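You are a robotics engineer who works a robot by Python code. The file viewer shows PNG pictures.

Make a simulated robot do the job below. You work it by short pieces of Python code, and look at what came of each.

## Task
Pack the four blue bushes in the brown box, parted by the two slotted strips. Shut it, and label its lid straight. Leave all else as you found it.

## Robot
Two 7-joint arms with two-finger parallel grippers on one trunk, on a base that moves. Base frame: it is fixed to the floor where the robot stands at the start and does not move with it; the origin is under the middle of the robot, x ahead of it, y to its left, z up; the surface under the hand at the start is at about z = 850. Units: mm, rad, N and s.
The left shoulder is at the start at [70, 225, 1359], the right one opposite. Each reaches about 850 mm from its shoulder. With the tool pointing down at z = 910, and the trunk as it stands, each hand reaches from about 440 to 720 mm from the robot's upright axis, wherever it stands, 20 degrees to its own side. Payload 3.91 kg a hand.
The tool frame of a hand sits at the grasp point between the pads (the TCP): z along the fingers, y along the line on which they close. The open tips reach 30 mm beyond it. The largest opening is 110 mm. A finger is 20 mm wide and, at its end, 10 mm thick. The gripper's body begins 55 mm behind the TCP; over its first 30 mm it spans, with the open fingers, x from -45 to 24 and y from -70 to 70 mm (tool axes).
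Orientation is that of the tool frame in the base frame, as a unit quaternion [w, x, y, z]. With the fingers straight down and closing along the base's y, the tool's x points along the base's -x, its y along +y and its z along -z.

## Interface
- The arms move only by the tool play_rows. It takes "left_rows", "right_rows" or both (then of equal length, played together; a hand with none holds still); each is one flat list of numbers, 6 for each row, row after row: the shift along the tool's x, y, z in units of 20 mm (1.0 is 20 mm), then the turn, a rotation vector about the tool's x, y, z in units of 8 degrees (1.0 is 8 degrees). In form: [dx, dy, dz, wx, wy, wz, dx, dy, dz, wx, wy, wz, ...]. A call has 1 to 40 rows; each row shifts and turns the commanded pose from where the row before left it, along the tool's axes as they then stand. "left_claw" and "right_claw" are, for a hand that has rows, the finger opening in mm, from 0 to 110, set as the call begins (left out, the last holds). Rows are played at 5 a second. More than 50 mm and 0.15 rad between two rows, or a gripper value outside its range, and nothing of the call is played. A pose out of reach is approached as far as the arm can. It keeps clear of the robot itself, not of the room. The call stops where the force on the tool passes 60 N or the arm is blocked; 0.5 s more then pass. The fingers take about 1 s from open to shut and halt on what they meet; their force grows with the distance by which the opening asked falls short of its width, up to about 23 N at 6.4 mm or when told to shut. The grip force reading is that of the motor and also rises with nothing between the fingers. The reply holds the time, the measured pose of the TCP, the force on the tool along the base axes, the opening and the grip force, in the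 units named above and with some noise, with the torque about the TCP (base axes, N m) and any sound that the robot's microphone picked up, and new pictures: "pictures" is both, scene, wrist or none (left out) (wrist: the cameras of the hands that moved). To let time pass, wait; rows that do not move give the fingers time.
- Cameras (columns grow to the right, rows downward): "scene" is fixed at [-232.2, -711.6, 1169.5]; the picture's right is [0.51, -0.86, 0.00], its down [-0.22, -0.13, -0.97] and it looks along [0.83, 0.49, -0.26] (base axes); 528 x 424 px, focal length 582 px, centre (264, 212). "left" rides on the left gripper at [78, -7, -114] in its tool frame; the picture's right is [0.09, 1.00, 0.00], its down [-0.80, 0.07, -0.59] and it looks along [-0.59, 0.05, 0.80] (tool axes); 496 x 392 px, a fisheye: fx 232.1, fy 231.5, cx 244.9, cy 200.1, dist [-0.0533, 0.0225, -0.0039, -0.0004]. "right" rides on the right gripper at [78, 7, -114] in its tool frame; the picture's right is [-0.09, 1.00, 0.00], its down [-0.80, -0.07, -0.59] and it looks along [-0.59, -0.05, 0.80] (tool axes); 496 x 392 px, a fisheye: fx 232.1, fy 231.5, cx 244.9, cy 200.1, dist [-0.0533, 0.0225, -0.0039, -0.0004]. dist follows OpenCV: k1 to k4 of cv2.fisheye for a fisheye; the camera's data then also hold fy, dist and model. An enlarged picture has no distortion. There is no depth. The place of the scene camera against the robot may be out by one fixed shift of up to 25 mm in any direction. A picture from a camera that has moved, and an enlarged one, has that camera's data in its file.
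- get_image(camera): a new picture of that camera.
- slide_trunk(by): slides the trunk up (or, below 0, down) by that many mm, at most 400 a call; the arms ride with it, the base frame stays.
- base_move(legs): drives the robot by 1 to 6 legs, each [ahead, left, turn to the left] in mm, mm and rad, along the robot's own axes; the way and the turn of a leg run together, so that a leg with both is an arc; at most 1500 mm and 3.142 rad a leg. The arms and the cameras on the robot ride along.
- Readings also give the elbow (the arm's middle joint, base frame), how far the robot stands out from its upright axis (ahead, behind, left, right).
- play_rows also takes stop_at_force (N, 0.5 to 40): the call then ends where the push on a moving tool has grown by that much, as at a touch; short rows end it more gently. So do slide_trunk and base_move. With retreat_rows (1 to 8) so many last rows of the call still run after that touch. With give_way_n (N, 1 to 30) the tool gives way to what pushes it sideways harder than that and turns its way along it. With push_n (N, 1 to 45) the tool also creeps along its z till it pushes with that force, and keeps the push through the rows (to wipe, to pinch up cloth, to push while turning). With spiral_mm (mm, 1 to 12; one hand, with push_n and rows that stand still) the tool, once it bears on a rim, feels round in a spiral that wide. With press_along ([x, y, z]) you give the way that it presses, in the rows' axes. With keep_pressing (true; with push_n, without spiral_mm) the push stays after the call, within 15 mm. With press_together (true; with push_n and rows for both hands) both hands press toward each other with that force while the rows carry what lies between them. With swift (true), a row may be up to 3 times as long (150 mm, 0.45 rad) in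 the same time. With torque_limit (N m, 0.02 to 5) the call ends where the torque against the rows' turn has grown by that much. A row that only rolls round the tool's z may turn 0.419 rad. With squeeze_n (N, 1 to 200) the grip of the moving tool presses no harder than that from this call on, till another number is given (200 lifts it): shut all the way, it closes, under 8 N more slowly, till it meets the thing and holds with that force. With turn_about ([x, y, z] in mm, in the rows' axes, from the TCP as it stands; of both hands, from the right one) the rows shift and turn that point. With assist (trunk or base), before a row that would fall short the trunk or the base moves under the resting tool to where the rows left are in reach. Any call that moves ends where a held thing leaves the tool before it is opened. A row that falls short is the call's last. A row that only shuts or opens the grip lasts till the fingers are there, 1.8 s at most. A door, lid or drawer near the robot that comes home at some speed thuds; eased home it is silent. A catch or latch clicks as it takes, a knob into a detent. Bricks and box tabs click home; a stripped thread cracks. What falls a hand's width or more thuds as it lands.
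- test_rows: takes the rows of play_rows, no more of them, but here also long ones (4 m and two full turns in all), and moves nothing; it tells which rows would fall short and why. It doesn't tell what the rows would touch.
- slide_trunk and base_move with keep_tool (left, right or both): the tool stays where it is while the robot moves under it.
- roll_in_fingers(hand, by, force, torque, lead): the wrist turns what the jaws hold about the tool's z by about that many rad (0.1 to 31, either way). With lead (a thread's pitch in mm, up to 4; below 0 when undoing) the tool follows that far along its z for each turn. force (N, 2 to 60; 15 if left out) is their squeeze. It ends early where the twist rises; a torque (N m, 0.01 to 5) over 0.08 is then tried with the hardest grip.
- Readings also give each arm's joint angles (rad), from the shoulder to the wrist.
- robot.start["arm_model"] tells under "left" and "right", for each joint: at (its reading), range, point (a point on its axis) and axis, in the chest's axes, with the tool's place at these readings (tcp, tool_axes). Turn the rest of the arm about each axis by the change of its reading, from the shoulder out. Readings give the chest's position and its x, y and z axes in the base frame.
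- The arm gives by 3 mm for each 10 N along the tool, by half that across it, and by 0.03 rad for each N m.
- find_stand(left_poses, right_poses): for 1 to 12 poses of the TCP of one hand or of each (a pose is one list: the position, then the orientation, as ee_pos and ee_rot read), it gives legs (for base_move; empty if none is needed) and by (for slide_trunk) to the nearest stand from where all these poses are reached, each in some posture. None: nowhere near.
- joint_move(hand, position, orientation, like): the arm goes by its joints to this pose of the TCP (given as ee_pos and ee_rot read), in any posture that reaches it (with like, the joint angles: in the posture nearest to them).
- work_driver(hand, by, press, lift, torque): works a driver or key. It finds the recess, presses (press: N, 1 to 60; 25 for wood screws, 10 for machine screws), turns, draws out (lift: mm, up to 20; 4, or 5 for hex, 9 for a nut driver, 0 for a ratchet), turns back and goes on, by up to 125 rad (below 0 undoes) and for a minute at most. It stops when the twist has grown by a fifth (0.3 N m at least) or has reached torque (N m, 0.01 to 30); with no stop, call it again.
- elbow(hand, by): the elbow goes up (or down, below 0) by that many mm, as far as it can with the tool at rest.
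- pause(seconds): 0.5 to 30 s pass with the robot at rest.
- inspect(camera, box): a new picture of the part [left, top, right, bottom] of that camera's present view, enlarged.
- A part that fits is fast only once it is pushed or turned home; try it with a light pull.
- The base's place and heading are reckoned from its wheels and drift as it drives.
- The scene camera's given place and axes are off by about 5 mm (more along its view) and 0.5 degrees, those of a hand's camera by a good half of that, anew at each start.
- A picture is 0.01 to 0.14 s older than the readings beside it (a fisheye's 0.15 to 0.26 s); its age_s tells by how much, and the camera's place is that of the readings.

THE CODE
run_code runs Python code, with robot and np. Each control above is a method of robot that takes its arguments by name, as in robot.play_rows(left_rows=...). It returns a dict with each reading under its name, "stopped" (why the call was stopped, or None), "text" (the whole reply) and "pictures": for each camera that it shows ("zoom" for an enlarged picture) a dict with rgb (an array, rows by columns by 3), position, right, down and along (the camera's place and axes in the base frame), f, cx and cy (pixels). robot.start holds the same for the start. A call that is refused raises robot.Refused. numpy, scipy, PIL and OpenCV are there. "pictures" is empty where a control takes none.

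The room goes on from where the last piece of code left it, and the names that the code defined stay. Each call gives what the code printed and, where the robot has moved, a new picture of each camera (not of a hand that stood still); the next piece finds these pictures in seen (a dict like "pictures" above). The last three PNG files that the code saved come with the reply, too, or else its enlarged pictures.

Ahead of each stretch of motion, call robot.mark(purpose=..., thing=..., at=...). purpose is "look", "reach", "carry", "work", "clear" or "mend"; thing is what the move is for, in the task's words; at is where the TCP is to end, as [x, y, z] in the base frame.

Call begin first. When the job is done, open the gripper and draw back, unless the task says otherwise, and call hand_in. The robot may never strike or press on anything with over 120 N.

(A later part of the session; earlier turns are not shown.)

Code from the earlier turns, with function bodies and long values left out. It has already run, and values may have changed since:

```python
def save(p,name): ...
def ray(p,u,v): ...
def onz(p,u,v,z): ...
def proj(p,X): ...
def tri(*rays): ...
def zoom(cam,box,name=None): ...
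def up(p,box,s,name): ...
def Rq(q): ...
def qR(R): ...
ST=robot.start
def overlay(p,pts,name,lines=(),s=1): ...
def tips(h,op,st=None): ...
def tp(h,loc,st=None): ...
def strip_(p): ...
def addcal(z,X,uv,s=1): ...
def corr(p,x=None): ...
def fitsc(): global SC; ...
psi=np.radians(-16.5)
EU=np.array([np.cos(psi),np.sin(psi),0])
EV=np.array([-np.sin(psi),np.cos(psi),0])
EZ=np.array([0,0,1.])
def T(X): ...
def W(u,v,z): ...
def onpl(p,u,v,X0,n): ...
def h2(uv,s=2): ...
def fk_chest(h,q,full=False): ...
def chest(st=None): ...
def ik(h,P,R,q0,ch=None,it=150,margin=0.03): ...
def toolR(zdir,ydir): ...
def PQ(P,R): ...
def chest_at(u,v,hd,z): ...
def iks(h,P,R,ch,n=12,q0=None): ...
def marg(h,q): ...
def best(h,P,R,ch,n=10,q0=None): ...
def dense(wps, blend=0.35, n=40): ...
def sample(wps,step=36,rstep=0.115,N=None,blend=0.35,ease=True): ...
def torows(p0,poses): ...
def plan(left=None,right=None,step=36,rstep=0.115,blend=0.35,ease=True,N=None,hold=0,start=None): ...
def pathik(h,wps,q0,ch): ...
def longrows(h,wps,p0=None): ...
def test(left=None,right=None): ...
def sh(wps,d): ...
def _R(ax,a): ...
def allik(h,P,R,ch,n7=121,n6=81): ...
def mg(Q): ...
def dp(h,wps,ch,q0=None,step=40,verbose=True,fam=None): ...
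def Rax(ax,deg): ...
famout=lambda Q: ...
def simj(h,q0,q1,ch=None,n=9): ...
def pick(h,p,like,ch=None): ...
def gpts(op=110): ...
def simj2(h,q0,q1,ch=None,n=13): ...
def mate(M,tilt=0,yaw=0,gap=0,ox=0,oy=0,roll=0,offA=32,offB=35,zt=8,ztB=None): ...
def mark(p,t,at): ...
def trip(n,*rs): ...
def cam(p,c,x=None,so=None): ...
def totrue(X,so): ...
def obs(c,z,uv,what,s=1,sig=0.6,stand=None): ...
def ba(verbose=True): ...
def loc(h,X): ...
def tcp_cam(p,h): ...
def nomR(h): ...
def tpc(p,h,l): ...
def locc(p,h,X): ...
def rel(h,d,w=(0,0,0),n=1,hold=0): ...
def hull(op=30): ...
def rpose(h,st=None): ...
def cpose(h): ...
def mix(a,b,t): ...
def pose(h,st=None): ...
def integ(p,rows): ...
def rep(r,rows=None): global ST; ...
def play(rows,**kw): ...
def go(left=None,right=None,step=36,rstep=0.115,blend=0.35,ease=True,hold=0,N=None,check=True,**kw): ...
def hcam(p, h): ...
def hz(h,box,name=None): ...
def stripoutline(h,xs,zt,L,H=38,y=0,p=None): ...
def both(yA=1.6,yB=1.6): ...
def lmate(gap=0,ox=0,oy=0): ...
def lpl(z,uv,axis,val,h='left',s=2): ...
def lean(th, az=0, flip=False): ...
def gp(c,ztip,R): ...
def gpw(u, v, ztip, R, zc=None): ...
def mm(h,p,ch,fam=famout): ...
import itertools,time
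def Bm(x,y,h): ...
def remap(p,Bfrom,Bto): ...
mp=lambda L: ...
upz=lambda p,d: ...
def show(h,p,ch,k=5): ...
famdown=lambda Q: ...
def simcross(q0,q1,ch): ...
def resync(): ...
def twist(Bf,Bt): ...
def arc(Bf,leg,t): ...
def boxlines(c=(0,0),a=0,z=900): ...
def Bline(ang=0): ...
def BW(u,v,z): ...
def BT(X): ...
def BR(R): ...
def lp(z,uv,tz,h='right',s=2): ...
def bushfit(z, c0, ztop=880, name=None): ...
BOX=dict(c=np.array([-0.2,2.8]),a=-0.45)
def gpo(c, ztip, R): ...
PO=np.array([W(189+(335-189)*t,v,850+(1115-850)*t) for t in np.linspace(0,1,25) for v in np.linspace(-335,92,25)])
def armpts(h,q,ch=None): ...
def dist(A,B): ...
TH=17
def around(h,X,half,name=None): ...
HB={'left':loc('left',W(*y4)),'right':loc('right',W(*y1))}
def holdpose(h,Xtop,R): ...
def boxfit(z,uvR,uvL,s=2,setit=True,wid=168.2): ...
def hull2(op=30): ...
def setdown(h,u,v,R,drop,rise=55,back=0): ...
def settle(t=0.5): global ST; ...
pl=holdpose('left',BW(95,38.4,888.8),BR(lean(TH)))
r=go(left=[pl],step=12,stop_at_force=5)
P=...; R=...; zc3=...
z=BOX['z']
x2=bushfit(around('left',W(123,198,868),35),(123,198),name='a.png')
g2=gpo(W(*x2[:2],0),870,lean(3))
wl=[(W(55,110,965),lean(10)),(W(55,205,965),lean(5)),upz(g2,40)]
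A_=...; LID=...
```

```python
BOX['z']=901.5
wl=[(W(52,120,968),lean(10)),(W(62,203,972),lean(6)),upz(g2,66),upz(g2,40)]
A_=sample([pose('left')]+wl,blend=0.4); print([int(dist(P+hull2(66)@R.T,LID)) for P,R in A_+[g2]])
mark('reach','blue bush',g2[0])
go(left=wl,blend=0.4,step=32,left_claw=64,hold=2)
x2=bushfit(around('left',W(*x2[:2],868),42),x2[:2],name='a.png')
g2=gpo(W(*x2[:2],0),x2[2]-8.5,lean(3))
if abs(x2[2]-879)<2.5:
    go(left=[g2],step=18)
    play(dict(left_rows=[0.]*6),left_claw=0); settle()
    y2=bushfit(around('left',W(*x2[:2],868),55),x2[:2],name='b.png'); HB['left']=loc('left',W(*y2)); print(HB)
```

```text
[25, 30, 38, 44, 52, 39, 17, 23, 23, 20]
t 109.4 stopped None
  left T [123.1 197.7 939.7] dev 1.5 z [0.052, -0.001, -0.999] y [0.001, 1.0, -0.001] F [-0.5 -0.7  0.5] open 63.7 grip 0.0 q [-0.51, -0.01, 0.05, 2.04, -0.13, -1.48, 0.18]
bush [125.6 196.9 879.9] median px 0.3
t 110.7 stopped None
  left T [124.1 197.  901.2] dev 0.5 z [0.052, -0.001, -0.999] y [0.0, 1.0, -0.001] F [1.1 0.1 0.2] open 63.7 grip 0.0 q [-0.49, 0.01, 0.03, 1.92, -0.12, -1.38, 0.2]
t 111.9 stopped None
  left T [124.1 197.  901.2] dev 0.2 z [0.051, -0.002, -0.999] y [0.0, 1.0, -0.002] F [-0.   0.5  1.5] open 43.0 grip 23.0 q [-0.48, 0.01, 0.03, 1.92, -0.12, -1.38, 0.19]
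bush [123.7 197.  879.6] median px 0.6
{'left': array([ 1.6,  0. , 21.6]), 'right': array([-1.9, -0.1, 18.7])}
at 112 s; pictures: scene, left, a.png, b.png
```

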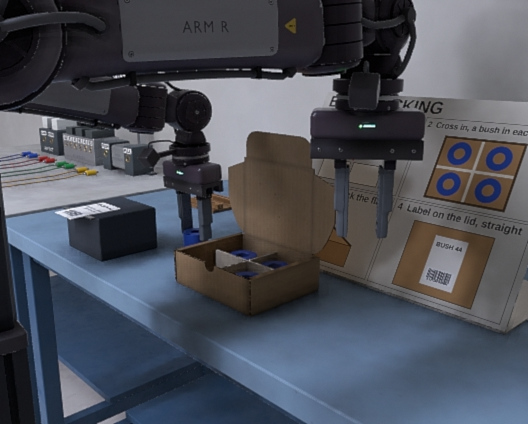

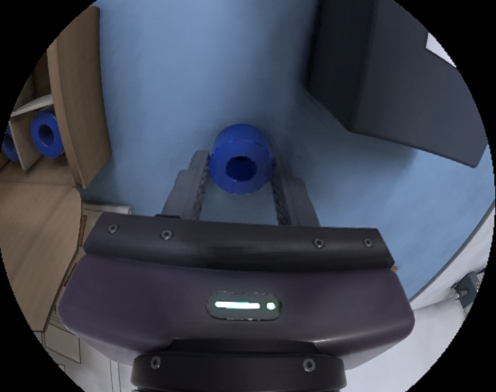

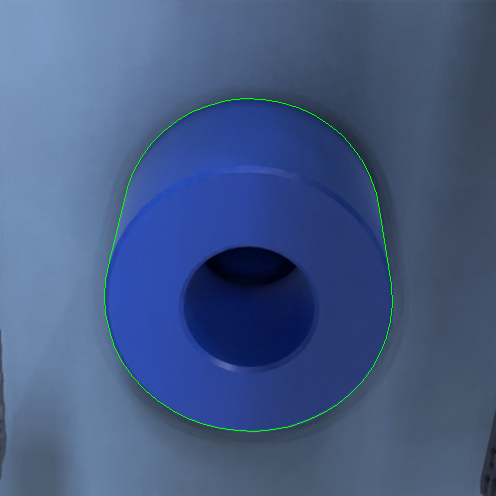

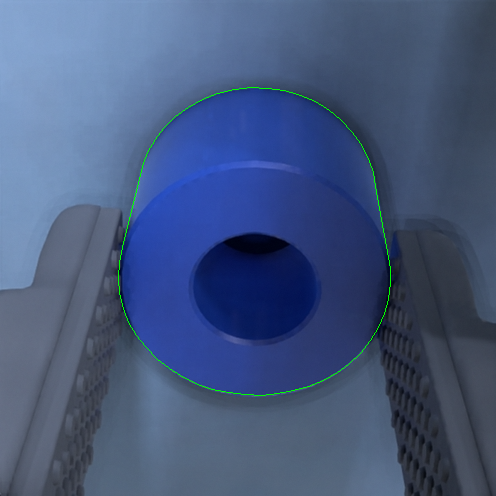

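```python
pl=holdpose('left',BW(36,37.5,884.5),BR(lean(3)))
P,R=pose('left')
wl=[(P+[0,0,70],R),(W(48,190,985),R),upz(pl,66),upz(pl,36)]
A_=sample([pose('left')]+wl,blend=0.4,step=32); print([int(dist(P+hull2(44)@R.T,LID)) for P,R in A_]); print([BT(P+R@HB['left']).round().tolist() for P,R in A_])
mark('carry','blue bush',pl[0])
go(left=wl,blend=0.4,step=32,hold=3)
zc3=hz('left',[70,60,350,215]); overlay(zc3,[],'c.png',lines=boxlines(BOX['c'],BOX['a'],BOX['z']),s=2)
```

```text
[22, 22, 19, 23, 45, 56, 51, 45, 45, 47, 48, 48]
[[123.0, 199.0, 890.0], [123.0, 199.0, 912.0], [118.0, 198.0, 941.0], [93.0, 196.0, 955.0], [65.0, 190.0, 960.0], [49.0, 165.0, 961.0], [43.0, 136.0, 959.0], [41.0, 106.0, 956.0], [39.0, 77.0, 953.0], [37.0, 48.0, 947.0], [36.0, 38.0, 931.0], [36.0, 38.0, 920.0]]
t 115.5 stopped None
  left T [ 36.7  36.3 942.2] dev 0.6 z [0.053, -0.0, -0.999] y [0.002, 1.0, -0.0] F [-0.6  0.5 -0.1] open 43.0 grip 23.1 q [-0.33, 0.41, -0.78, 2.05, 0.01, -1.51, 0.95]
at 116 s; pictures: scene, left, c.png
```

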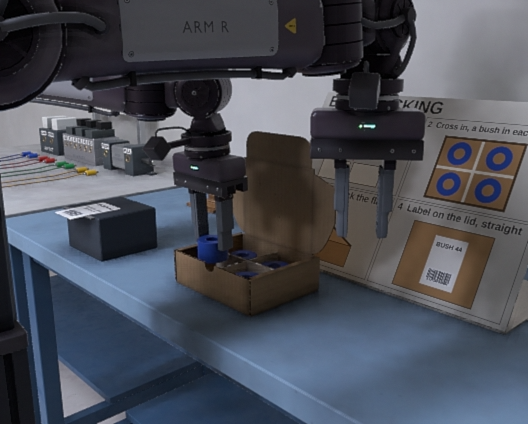

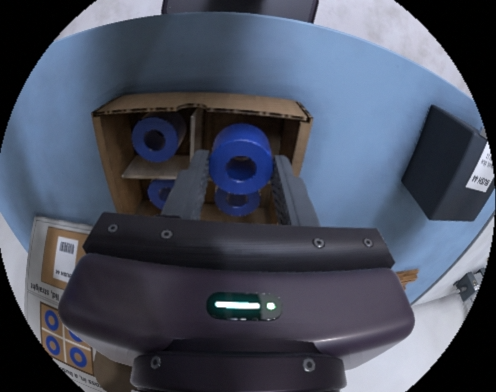

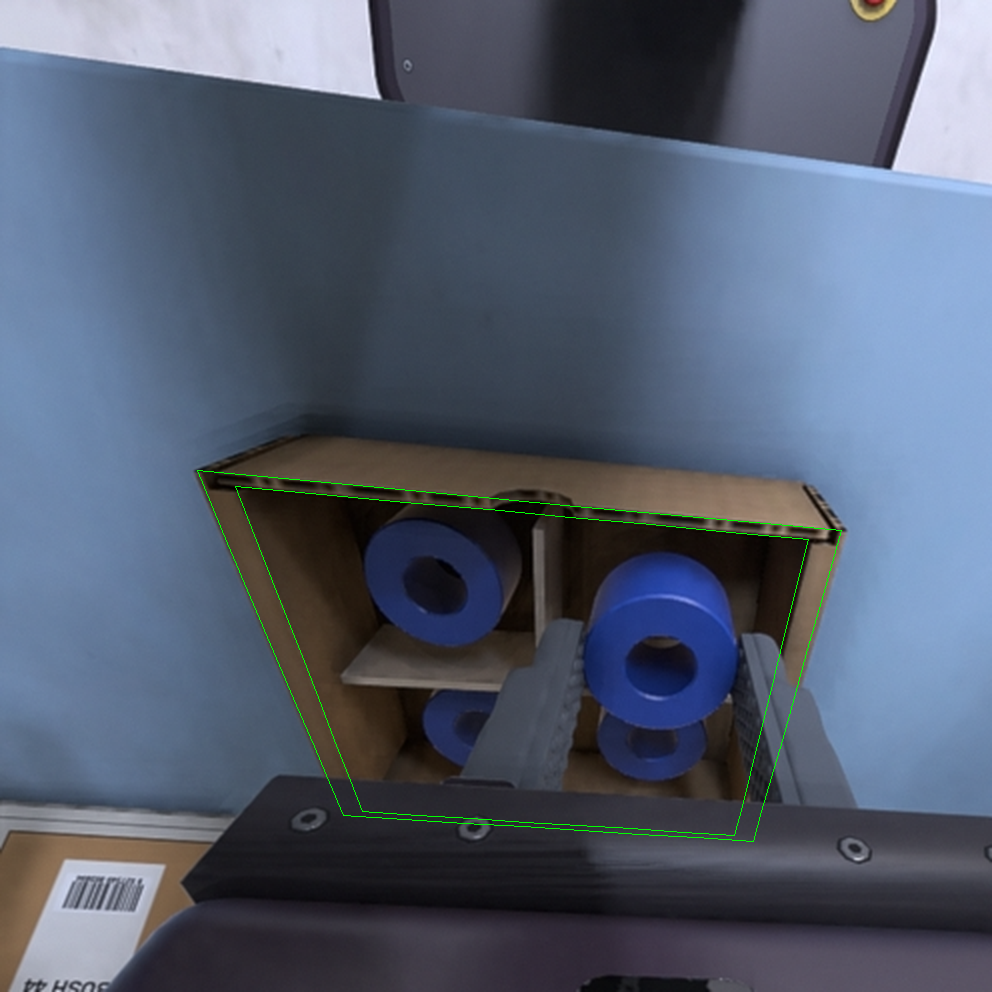

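```python
boxfit(zc3,(197,470),(847,530)); BOX['z']=901.5
pl=holdpose('left',BW(36,37.5,884.8),BR(lean(3)))
r=go(left=[pl],step=12,stop_at_force=5); print(BT(tp('left',HB['left'])))
zs_a=zoom('scene',[170,225,330,320],'a.png')
if not r['stopped']:
    mark('clear','blue bush',upz(pl,35)[0])
    play(dict(left_rows=[0.]*6),left_claw=39.5)
    play(dict(left_rows=[0.]*6),left_claw=48)
    zs_b=zoom('scene',[170,225,330,320],'b.png')
    P,R=pose('left'); go(left=[(P+[0,0,36],R)],step=18,hold=2)
    zc3=hz('left',[70,60,350,215]); overlay(zc3,[],'c.png',lines=boxlines(BOX['c'],BOX['a'],BOX['z']),s=2)
```

```text
box [-0.4 -0.4] -0.12 ztop 902.1
t 117.4 stopped None
  left T [ 36.5  37.3 905.9] dev 2.2 z [0.052, -0.0, -0.999] y [0.002, 1.0, -0.0] F [-0.4 -0.4 -0.4] open 43.0 grip 22.9 q [-0.31, 0.39, -0.78, 1.94, 0.01, -1.41, 0.95]
[ 36.3  37.8 884.3]
t 118.1 stopped None
  left T [ 36.6  37.5 905.6] dev 1.5 z [0.052, -0.0, -0.999] y [0.002, 1.0, -0.0] F [ 0.4 -0.3 -0.9] open 43.6 grip 12.1 q [-0.31, 0.39, -0.78, 1.94, 0.01, -1.41, 0.95]
t 119.1 stopped None
  left T [ 36.7  37.6 905.3] dev 1.0 z [0.052, -0.001, -0.999] y [0.001, 1.0, -0.001] F [ 0.5 -0.5  0.2] open 48.2 grip 0.2 q [-0.31, 0.39, -0.78, 1.94, 0.01, -1.41, 0.95]
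t 120.4 stopped None
  left T [ 36.5  37.7 941.7] dev 1.5 z [0.051, -0.0, -0.999] y [0.001, 1.0, -0.0] F [ 0.6 -0.7  1.4] open 48.2 grip 0.1 q [-0.33, 0.41, -0.77, 2.05, 0.01, -1.51, 0.94]
at 120 s; pictures: scene, left, a.png, b.png, c.png
```

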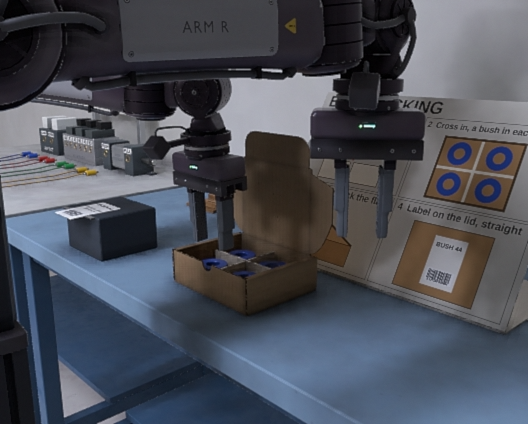

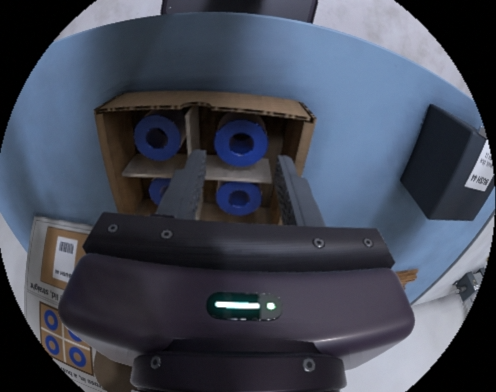

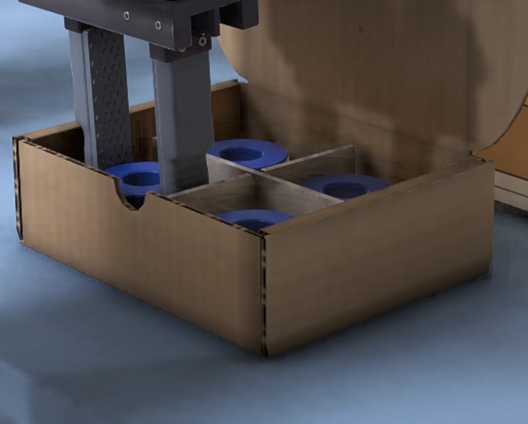

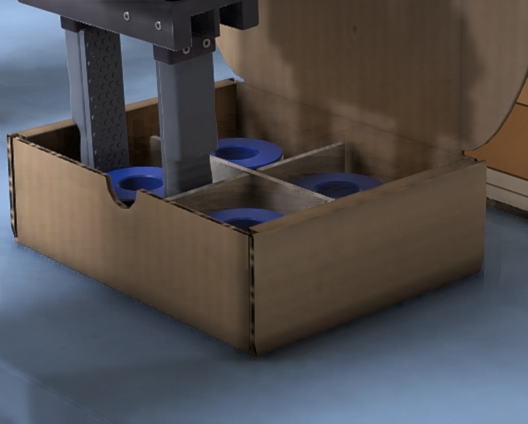

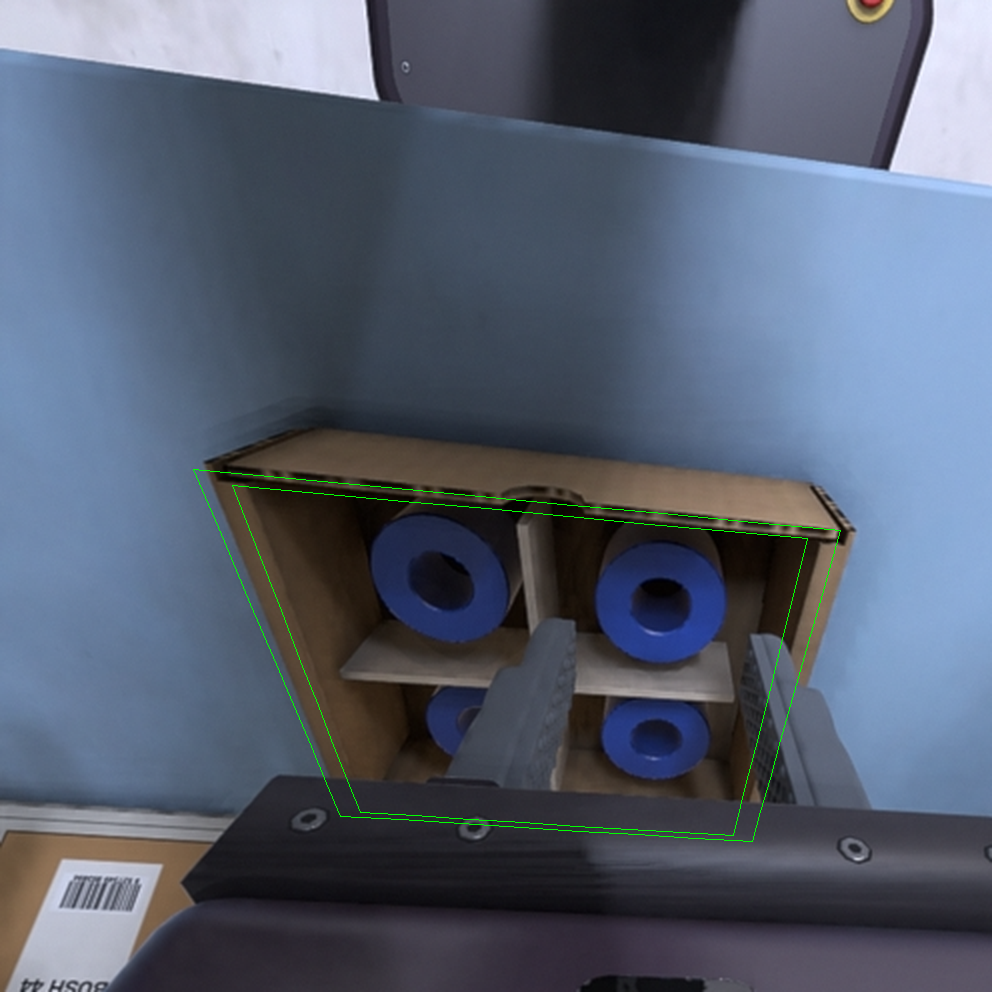

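```python
boxfit(zc3,(204,465),(856,530)); z=BOX['z']
print('A',[BT(onz(zc3,*h2(uv),z-11))[:2].round(1).tolist() for uv in [(523,525),(533,620)]],'B',[BT(onz(zc3,*h2(uv),z-11))[:2].round(1).tolist() for uv in [(340,674),(734,698)]],'bushes',[BT(onz(zc3,*h2(uv),z-19))[:2].round(1).tolist() for uv in [(440,580),(661,605),(656,741)]])
BOX['z']=901.5
Rm=BR(lean(4)); pm=gpo(BW(45,0,0),884.5,Rm); pm0=gpo(BW(45,-3,0),884.5,Rm)
mark('mend','cross of strips',pm[0])
go(left=[upz(pm0,22),pm0],step=14,left_claw=24,hold=3)
zci2=hz('left',[105,85,390,215]); overlay(zci2,[],'a.png',s=2)
```

```text
box [-1.4  3.3] -0.41 ztop 901.8
A [[11.1, -7.7], [41.1, -6.9]] B [[68.3, -75.1], [65.3, 62.8]] bushes [[34.0, -37.7], [35.9, 34.0], [94.4, 36.8]]
t 122.7 stopped None
  left T [ 41.4  -0.1 914.3] dev 1.6 z [0.07, 0.0, -0.998] y [0.006, 1.0, 0.001] F [ 0.2 -0.7 -0.7] open 24.3 grip 0.0 q [-0.18, 0.36, -0.93, 1.89, 0.04, -1.46, 1.03]
at 123 s; pictures: scene, left, a.png
```

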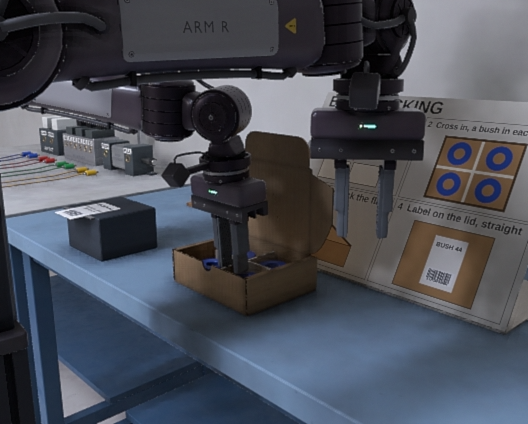

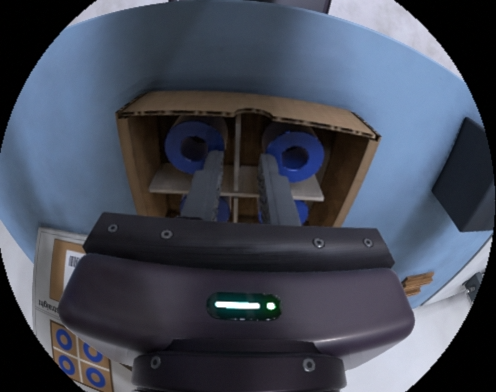

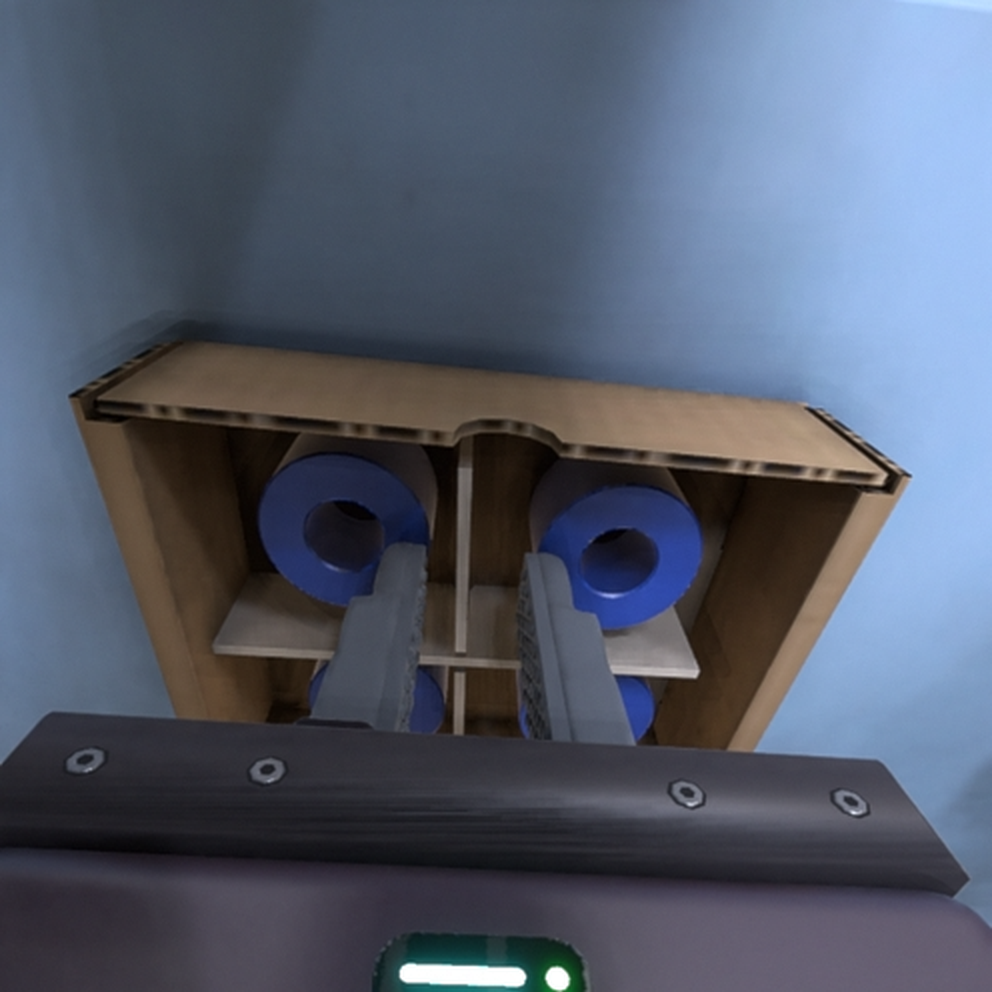

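```python
boxfit(zci2,(69,397),(912,476)); e=BT(tp('left',[0,0,26])); print(e)
play(dict(left_rows=rel('left',[0,-e[1]+0.5,0],n=2,hold=2)),left_claw=0); settle()
zci2=hz('left',[105,85,390,215]); overlay(zci2,[],'a.png',s=2)
```

```text
box [-1.7  3.8] -0.46 ztop 901.3
[ 44.9  -3.6 888.3]
t 123.6 stopped None
  left T [ 41.3   3.9 914.6] dev 1.3 z [0.07, 0.001, -0.998] y [0.006, 1.0, 0.001] F [-0.4 -0.6  0.9] open 1.6 grip 22.8 q [-0.2, 0.37, -0.91, 1.9, 0.04, -1.46, 1.02]
at 124 s; pictures: scene, left, a.png
```

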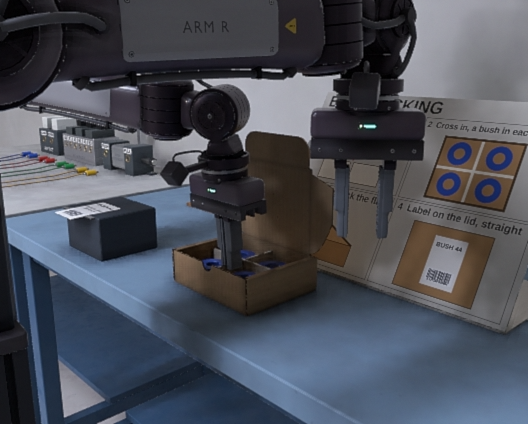

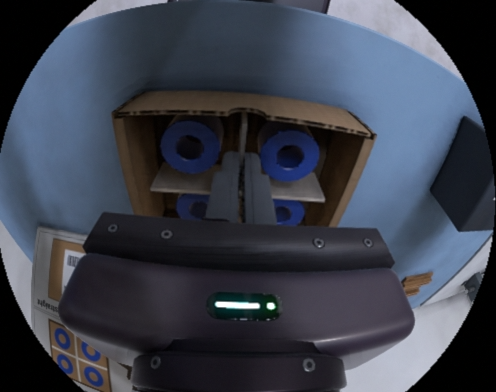

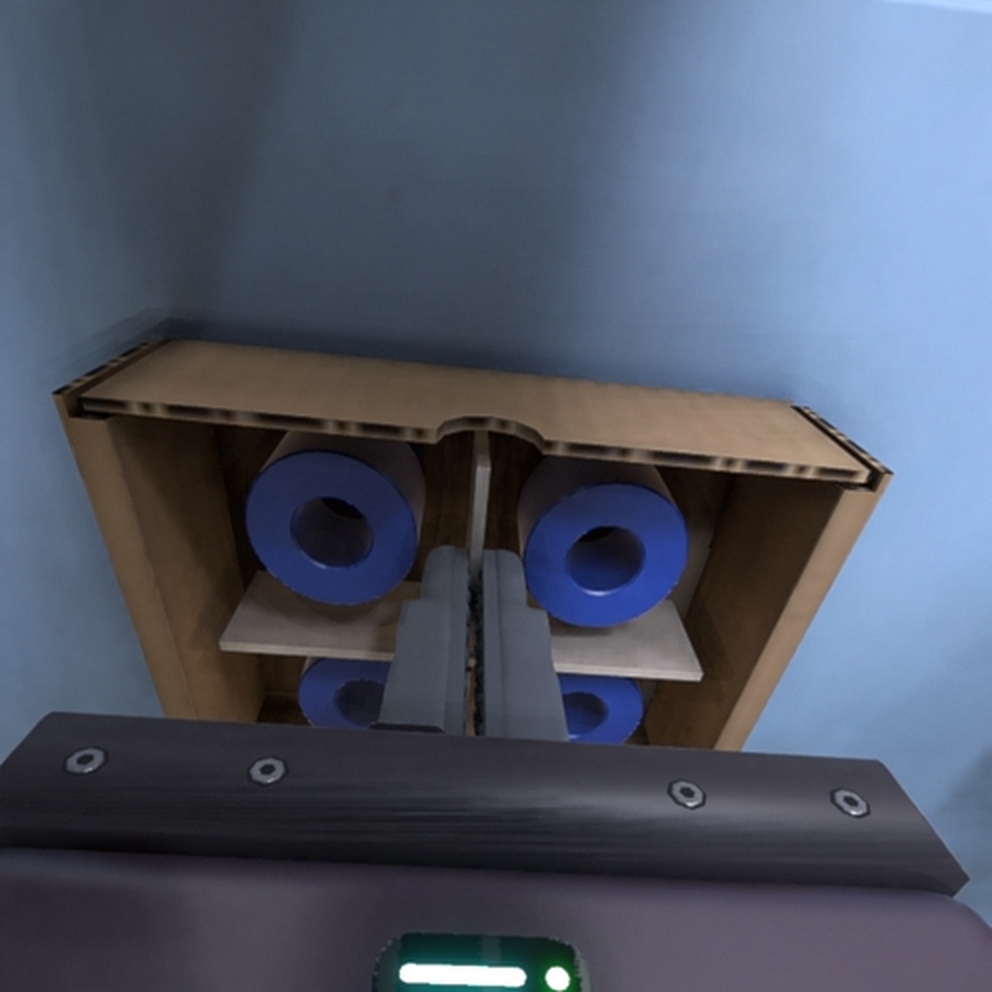

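```python
boxfit(zci2,(53,393),(892,473)); z=BOX['z']
print([BT(onz(zci2,*h2(uv),z))[:2].round(1).tolist() for uv in [(107,420),(190,715),(843,489),(717,745)]],'B',[BT(onz(zci2,*h2(uv),z-11))[:2].round(1).tolist() for uv in [(219,648),(702,677)]],'A',[BT(onz(zci2,*h2(uv),z-11))[:2].round(1).tolist() for uv in [(483,466),(476,560)]])
HU,HZ=126.5,902.
def lidf(al):
    # unit vectors: along the lid from the hinge, and its outer normal, at al deg open
    a=np.radians(al); return -np.cos(a)*EU+np.sin(a)*EZ, np.sin(a)*EU+np.cos(a)*EZ
def LP(al,l,v,n=0):
    d,o=lidf(al); return BW(HU,v,HZ)+Rax(EZ,BOX['a'])@(d*l+o*n)
def wingpose(sg,phi,s=24,ztip=984):
    # sg=+1 left wing, -1 right; folded by phi deg; tool down, camera outward
    w=Rax(EZ,sg*phi+BOX['a'])@(sg*EV); x=w; z=-EZ
    return (BW(HU,sg*72,ztip+30)+w*s, np.column_stack([x,np.cross(z,x),z]))
def flappose(al,phi,v=0,stip=16,cs=1):
    d,o=lidf(al); f=np.cos(np.radians(phi))*d-np.sin(np.radians(phi))*o; f=Rax(EZ,BOX['a'])@f
    z=-f; x=cs*Rax(EZ,BOX['a'])@EV
    return (LP(al,123,v)+f*(stip+30),np.column_stack([x,np.cross(z,x),z]))
def labpose(u,v,z,tilt,cs=1):
    zz=np.cos(np.radians(tilt))*EU-np.sin(np.radians(tilt))*EZ; x=cs*EV
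    return (W(u,v,z)-30*zz,np.column_stack([x,np.cross(zz,x),zz]))
keys=[('left',wingpose(1,0)),('left',wingpose(1,115)),('right',wingpose(-1,0)),('right',wingpose(-1,115)),
      ('right',flappose(90,15,cs=-1)),('right',flappose(105,110,cs=-1)),('left',labpose(-52,297,925,0,1)),('left',labpose(-90,297,925,0,1)),('left',labpose(38,0,918,20,1)),('left',labpose(38,0,980,10,1))]
res=[]
for u,v,hd,z in itertools.product((-340,-390,-440,-490),(-60,0,60,120),(-10,0,10),(1440,)):
    ch=chest_at(u,v,psi+np.radians(hd),z); m=[mm(h,p,ch) for h,p in keys]
    res.append((round(float(min(m)),2),u,v,hd,z,np.round(m,2).tolist()))
res.sort(key=lambda r:-r[0])
for r in res[:12]: print(r)
```

```text
box [-1.7  4.2] -0.56 ztop 900.5
[[4.1, -75.3], [86.1, -77.3], [4.4, 75.6], [84.0, 76.1]] B [[69.6, -69.7], [67.4, 69.1]] A [[10.8, -0.3], [34.9, 0.1]]
(0.28, -490, 0, 0, 1440, [0.37, 0.32, 0.37, 0.32, 0.4, 0.28, 0.75, 0.69, 0.47, 0.44])
(0.27, -440, 0, 0, 1440, [0.39, 0.27, 0.39, 0.27, 0.44, 0.34, 0.67, 0.58, 0.45, 0.43])
(0.26, -440, 60, -10, 1440, [0.43, 0.28, 0.39, 0.26, 0.4, 0.4, 0.53, 0.5, 0.35, 0.32])
(0.25, -390, 0, 0, 1440, [0.42, 0.25, 0.43, 0.25, 0.43, 0.38, 0.55, 0.48, 0.45, 0.46])
(0.25, -490, 60, -10, 1440, [0.4, 0.33, 0.26, 0.25, 0.31, 0.29, 0.65, 0.56, 0.38, 0.33])
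(0.24, -440, 120, -10, 1440, [0.39, 0.24, 0.41, 0.3, 0.47, 0.55, 0.57, 0.52, 0.28, 0.25])
(0.24, -490, -60, 10, 1440, [0.25, 0.24, 0.4, 0.33, 0.42, 0.25, 0.88, 0.85, 0.55, 0.53])
(0.24, -490, 120, -10, 1440, [0.36, 0.31, 0.35, 0.35, 0.44, 0.46, 0.59, 0.58, 0.32, 0.24])
(0.23, -390, -60, 10, 1440, [0.42, 0.27, 0.39, 0.23, 0.41, 0.29, 0.68, 0.63, 0.58, 0.57])
(0.23, -390, 60, -10, 1440, [0.41, 0.23, 0.42, 0.27, 0.46, 0.47, 0.47, 0.39, 0.32, 0.32])
(0.23, -390, 60, 0, 1440, [0.38, 0.26, 0.42, 0.23, 0.43, 0.51, 0.57, 0.49, 0.31, 0.31])
(0.23, -440, -60, 10, 1440, [0.37, 0.28, 0.41, 0.28, 0.41, 0.23, 0.82, 0.71, 0.57, 0.55])
at 124 s; pictures: none, as the robot has not moved
```

```python
mark('clear','cross of strips',tp('left',[0,0,-70]))
play(dict(left_rows=[0.]*6*2+rel('left',[0,0,-6])+rel('left',[0,0,-18])+rel('left',[0,0,-28])+rel('left',[0,0,-20])+rel('left',[0,0,-8],hold=1)),left_claw=16)
zc3=hz('left',[120,50,360,215]); overlay(zc3,[],'c.png',s=2)
Bc=Bm(*ST['robot x, y, heading']); B3=Bm(*W(-430,10,0)[:2],psi); leg=twist(Bc,B3); print(leg)
for h in('left','right'): print([T(remap(pose(h),Bc,arc(Bc,leg,t))[0]).round().tolist() for t in (0,.5,1)])
```

```text
t 126.1 stopped None
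  left T [ 35.5   3.9 994.8] dev 1.4 z [0.07, 0.0, -0.998] y [0.006, 1.0, 0.001] F [-0.5 -0.6  0.2] open 16.3 grip 0.1 q [-0.21, 0.38, -0.9, 2.14, -0.01, -1.68, 1.05]
[-218.76673156241057, -1.1652041921374487, 0.10102067342093558]
[[36.0, 4.0, 995.0], [-74.0, 24.0, 995.0], [-185.0, 39.0, 995.0]]
[[23.0, -238.0, 1020.0], [-74.0, -218.0, 1020.0], [-173.0, -203.0, 1020.0]]
at 126 s; pictures: scene, left, c.png
```

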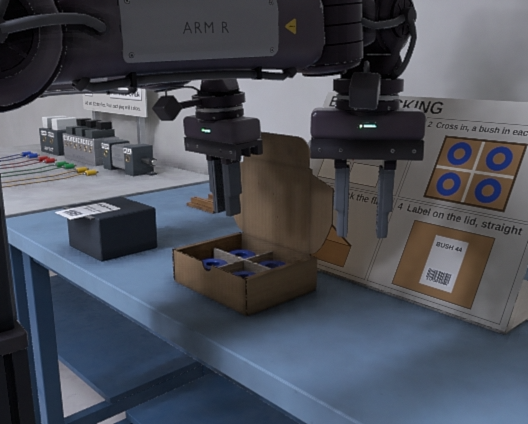

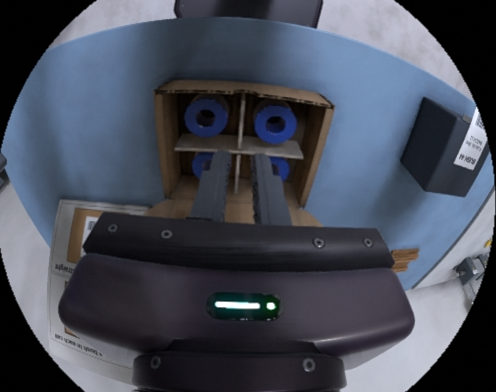

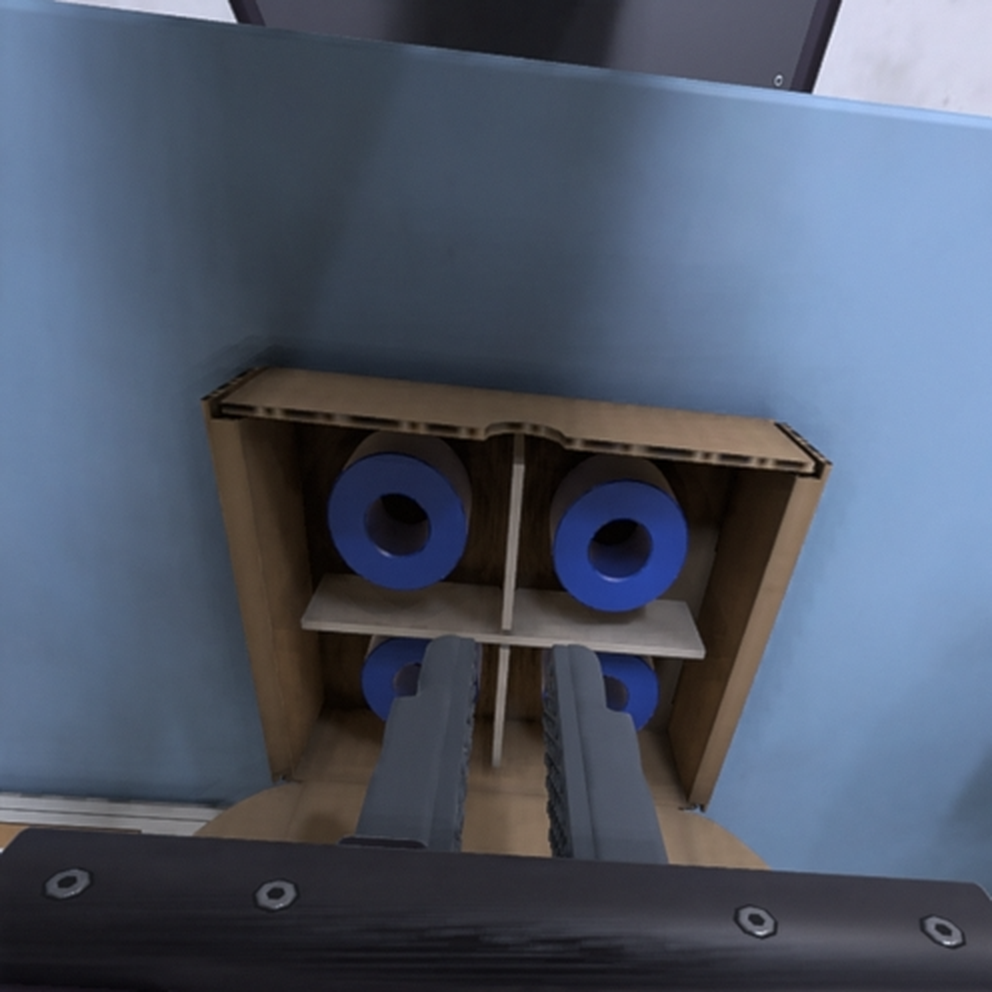

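```python
boxfit(zc3,(201,401),(832,464)); z=BOX['z']
print('B',[BT(onz(zc3,*h2(uv),z-11))[:2].round(1).tolist() for uv in [(301,625),(705,655)]],'A',[BT(onz(zc3,*h2(uv),z-11))[:2].round(1).tolist() for uv in [(517,465),(496,766)]],'hinge',[BT(onz(zc3,*h2(uv),z))[:2].round(1).tolist() for uv in [(300,784),(682,810),(272,779),(705,807)]])
BOX['z']=901.5
mark('reach','wings of the lid',wingpose(1,0)[0])
r=rep(robot.base_move(legs=[leg])); print(r['robot x, y, heading'],T([*r['robot x, y, heading'][:2],0]),r['chest position'])
STAND=3; settle(); resync()
wL=wingpose(1,0,ztip=990); wR=wingpose(-1,0,ztip=990)
test(left=[upz(wL,35),wL,wingpose(1,55,ztip=990),wingpose(1,115,ztip=990)],right=[upz(wR,35),wR])
test(right=[upz(wR,35),wR,wingpose(-1,55,ztip=990),wingpose(-1,115,ztip=990)])
zl5=hz('left',[150,150,340,240],'a.png'); zs5=zoom('scene',[160,120,350,320],'b.png')
```

```text
box [-0.8  3.7] -0.5 ztop 903.2
B [[68.4, -69.2], [67.1, 68.8]] A [[11.2, -1.2], [123.2, 0.0]] hinge [[130.1, -74.1], [129.7, 74.1], [128.6, -84.4], [127.2, 82.6]]
t 128.4 stopped None
  left T [-178.2   37.6  995.2] dev 216.3 z [0.071, 0.008, -0.997] y [-0.091, 0.996, 0.001] F [-1.1  0.3 -0.4] open 16.3 grip 0.0 q [-0.21, 0.38, -0.9, 2.14, -0.01, -1.68, 1.06]
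  right T [-166.3 -203.  1019.9] dev 192.3 z [0.0, 0.001, -1.0] y [-0.716, 0.698, 0.0] F [ 0.2 -0.1  0.6] open 30.0 grip 0.0 q [-0.68, -0.02, -0.0, 2.37, -0.15, -1.69, -0.67]
[-46.4, -134.8, -0.297] [-421.8   10.8    0. ] [-45.4, -135.2, 1433.9]
left hand would fall short: row 1, 2, 3, 4 (row 1: the arm would meet the robot's body; short by 220.0 mm and 1.169 rad; another posture of the arm reaches the last pose; with assist the robot looks for a place from which the rows are in reach)
right hand would fall short: row 4 (row 4: the arm would meet the robot's body; short by 20.0 mm and 0.908 rad; another posture of the arm reaches the last pose; with assist the robot looks for a place from which the rows are in reach)
at 129 s; pictures: scene, right, left, a.png, b.png
```

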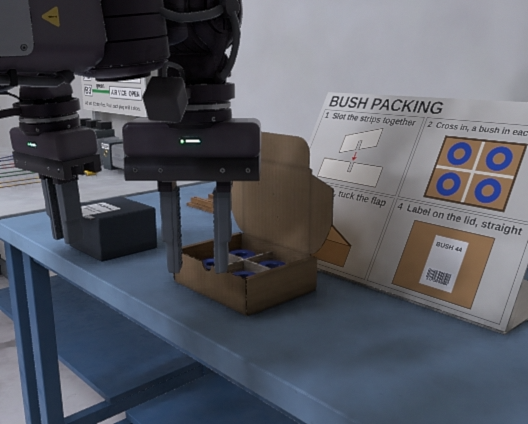

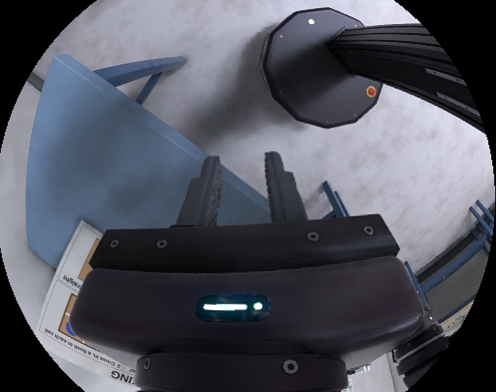

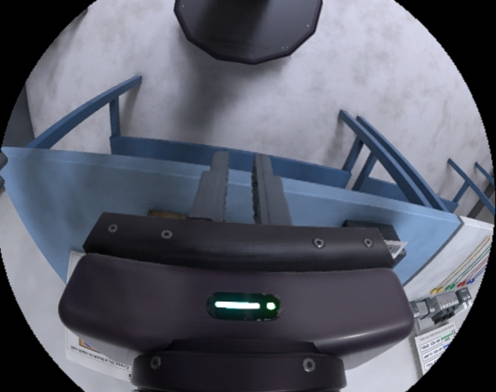

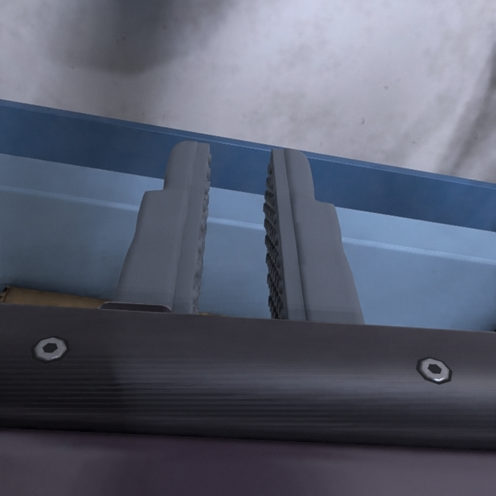

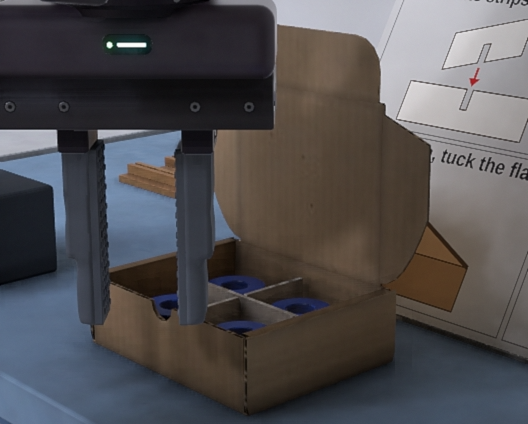

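```python
HU=127.
def wingpose(sg,phi,tau=30,s=18,ztip=982,back=0,al=90):
    w=Rax(EZ,sg*phi+BOX['a'])@(sg*EV); t=np.radians(tau)
    z=-(np.cos(t)*EZ+np.sin(t)*w); x=np.cos(t)*w-np.sin(t)*EZ
    return (BW(HU,sg*72,ztip)+w*s-z*(30+back), np.column_stack([x,np.cross(z,x),z]))
def tst(left=None,right=None,**k):
    rows=plan(left,right,**k); n=len(list(rows.values())[0])//6
    if n>40: rows=plan(left,right,N=40,**k)
    try: return robot.test_rows(**rows)['text'][:230]
    except robot.Refused as e: return 'refused '+str(e)
for tau in (20,35,50):
    for h,sg in(('left',1),('right',-1)):
        wp=[wingpose(sg,0,tau,back=45),wingpose(sg,0,tau)]+[wingpose(sg,p,tau) for p in (25,50,75,100,125)]
        print(tau,h,end=' '); test(**{h:wp})
```

```text
20 left left hand would fall short: row 1, 2, 3, 4, 5, 6, 7 (row 1: the arm would meet the robot's body; short by 131.0 mm and 0.681 rad; another posture of the arm reaches the last pose; with assist the robot looks for a place from which the rows are in reach)
20 right right hand would fall short: row 2, 3, 4, 5, 6, 7 (row 2: the arm would meet the robot's body; short by 33.0 mm and 0.0 rad; another posture of the arm reaches the last pose; with assist the robot looks for a place from which the rows are in reach)
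35 left left hand would fall short: row 1, 2, 3, 4, 5, 6, 7 (row 1: the arm would meet the robot's body; short by 179.0 mm and 0.96 rad; another posture of the arm reaches the last pose; with assist the robot looks for a place from which the rows are in reach)
35 right right hand would fall short: row 1, 2, 3, 4, 5, 6, 7 (row 1: the arm would meet the robot's body; short by 42.0 mm and 0.14 rad; another posture of the arm reaches the last pose; with assist the robot looks for a place from which the rows are in reach)
50 left left hand would fall short: row 7 (row 7: the arm would meet the robot's body; short by 4.0 mm and 0.087 rad; another posture of the arm reaches the last pose; with assist the robot looks for a place from which the rows are in reach)
50 right right hand would fall short: row 1, 2, 3, 4, 5, 6, 7 (row 1: the arm would meet the robot's body; short by 108.0 mm and 0.419 rad; another posture of the arm reaches the last pose; with assist the robot looks for a place from which the rows are in reach)
at 129 s; pictures: scene
```

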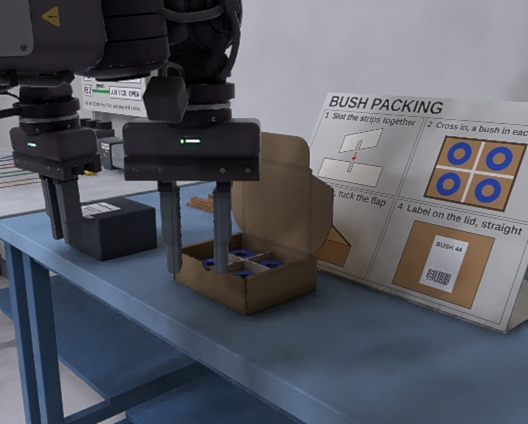

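```python
for tau in (25,35):
    for h,sg in(('left',1),('right',-1)):
        wp=[wingpose(sg,0,tau,back=45),wingpose(sg,0,tau)]+[wingpose(sg,p,tau) for p in (25,50,75,100,125)]
        dp(h,wp,chest(),fam=lambda Q:(Q[:,1]<1.5)&(Q[:,1]>0.05))
        for via in [[(W(-40,sg*150,1020),lean(45,-sg*20))],[(W(-60,sg*180,1030),lean(55,-sg*10)),(W(40,sg*150,1040),lean(55,-sg*60))],[(W(-20,sg*200,1030),lean(50,-sg*40))]]:
            print(tau,h,end=' '); test(**{h:via+wp})
```

```text
left margin 0.43 [1.51, 0.58, -1.97, 1.35, -0.82, 0.35, 0.85] [0.48, 0.07, -1.02, 1.36, 1.02, -1.57, 0.55] elbow zmin 1149.0
25 left every row is in reach
25 left every row is in reach
25 left every row is in reach
    right margin 0.44 [1.49, 0.62, -1.92, 1.35, -0.86, 0.34, 0.8] [0.5, 0.14, -0.69, 1.4, -1.02, -1.57, 2.25] elbow zmin 1178.0
25 right right hand would fall short: row 1, 2, 3, 4, 5, 6, 7, 8 (row 1: the arm would meet the robot's body; short by 90.0 mm and 0.611 rad; another posture of the arm reaches the last pose; with assist the robot looks for a place from which the rows are in reach)
25 right right hand would fall short: row 1, 2, 3, 4, 5, 6, 7, 8, 9 (row 1: the arm would meet the robot's body; short by 77.0 mm and 0.803 rad; another posture of the arm reaches the last pose; with assist the robot looks for a place from which the rows are in reach)
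25 right right hand would fall short: row 1, 2, 3, 4, 5, 6, 7, 8 (row 1: the arm would meet the robot's body; short by 88.0 mm and 0.524 rad; another posture of the arm reaches the last pose; with assist the robot looks for a place from which the rows are in reach)
    left margin 0.44 [1.41, 0.67, -1.88, 1.32, -0.74, 0.45, 0.74] [0.64, 0.18, -1.0, 1.37, -1.01, -1.56, 2.5] elbow zmin 1201.0
35 left every row is in reach
35 left every row is in reach
35 left every row is in reach
    right margin 0.45 [1.39, 0.71, -1.85, 1.31, -0.78, 0.46, 0.7] [0.62, 0.22, -0.98, 1.42, -0.98, -1.56, 2.45] elbow zmin 1198.0
35 right right hand would fall short: row 1, 2, 3, 4, 5, 6, 7, 8 (row 1: the arm would meet the robot's body; short by 90.0 mm and 0.611 rad; another posture of the arm reaches the last pose; with assist the robot looks for a place from which the rows are in reach)
35 right right hand would fall short: row 1, 2, 3, 4, 5, 6, 7, 8, 9 (row 1: the arm would meet the robot's body; short by 77.0 mm and 0.803 rad; another posture of the arm reaches the last pose; with assist the robot looks for a place from which the rows are in reach)
35 right right hand would fall short: row 1, 2, 3, 4, 5, 6, 7, 8 (row 1: the arm would meet the robot's body; short by 88.0 mm and 0.524 rad; another posture of the arm reaches the last pose; with assist the robot looks for a place from which the rows are in reach)
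at 129 s; pictures: scene
```

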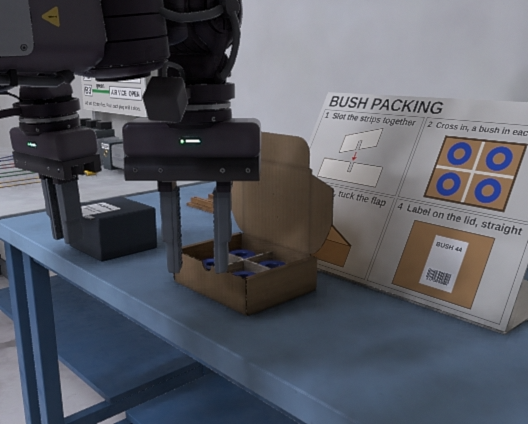

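```python
TAU=30; sg=-1
wp=[wingpose(sg,0,TAU,back=45),wingpose(sg,0,TAU)]+[wingpose(sg,p,TAU) for p in (25,50,75,100,125)]
for via in [[(W(-60,-230,1030),lean(50,0))],[(W(-80,-200,1030),lean(45,-15))],[(W(-80,-200,1030),lean(45,-15)),(W(30,-170,1040),lean(55,35))],[(W(-70,-280,1040),Rax(EZ,30)@lean(40,-30)),(W(40,-200,1040),lean(50,50))]]:
    test(right=via+wp)
Q,E=allik('right',*wp[0],chest()); Q=Q[(Q[:,1]<1.5)]
LID=np.array([BW(126,v,z) for v in np.linspace(-113,113,16) for z in np.linspace(902,1066,14) if abs(v)<73 or z<1018])
for j3 in (-0.9,-1.3,-1.7):
    q=Q[np.abs(Q[:,2]-j3).argmin()]; print(q.round(2).tolist()); C,Rc=chest(); o=[]
    for t in np.linspace(0,1,9):
        p,r=fk_chest('right',np.array(ST['right_joint angles'])*(1-t)+q*t); P=C+Rc@p; o.append((T(P).round().tolist(),int(dist(P+hull2(30)@(Rc@r).T,np.vstack([LID,PO])))))
    print(o)
```

```text
right hand would fall short: row 1, 2, 3, 4, 5, 6, 7, 8 (row 1: the arm would meet the robot's body; short by 77.0 mm and 0.838 rad; another posture of the arm reaches the last pose; with assist the robot looks for a place from which the rows are in reach)
every row is in reach
every row is in reach
right hand would fall short: row 1, 2, 3, 4, 5, 6, 7, 8, 9 (row 1: the arm would meet the robot's body; short by 76.0 mm and 0.646 rad; another posture of the arm reaches the last pose; with assist the robot looks for a place from which the rows are in reach)
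[0.92, 0.57, -0.92, 1.17, -1.36, -0.1, 0.35]
[([-168.0, -200.0, 1021.0], 262), ([-81.0, -149.0, 1014.0], 174), ([-13.0, -90.0, 1018.0], 97), ([33.0, -37.0, 1024.0], 52), ([60.0, -2.0, 1024.0], 25), ([78.0, 7.0, 1019.0], 8), ([94.0, -14.0, 1015.0], 1), ([110.0, -61.0, 1022.0], 11), ([126.0, -126.0, 1049.0], 28)]
[1.13, 0.66, -1.34, 1.24, -1.15, 0.15, 0.5]
[([-168.0, -200.0, 1021.0], 262), ([-68.0, -128.0, 1027.0], 156), ([1.0, -48.0, 1047.0], 83), ([36.0, 22.0, 1062.0], 49), ([49.0, 66.0, 1061.0], 35), ([58.0, 71.0, 1044.0], 31), ([73.0, 35.0, 1027.0], 17), ([98.0, -35.0, 1024.0], 2), ([126.0, -126.0, 1049.0], 28)]
[1.33, 0.68, -1.69, 1.3, -0.95, 0.31, 0.65]
[([-168.0, -200.0, 1021.0], 262), ([-58.0, -111.0, 1039.0], 143), ([9.0, -12.0, 1074.0], 74), ([32.0, 72.0, 1098.0], 56), ([31.0, 121.0, 1094.0], 83), ([31.0, 123.0, 1066.0], 64), ([50.0, 74.0, 1034.0], 20), ([86.0, -15.0, 1024.0], 6), ([126.0, -126.0, 1049.0], 28)]
at 129 s; pictures: scene
```

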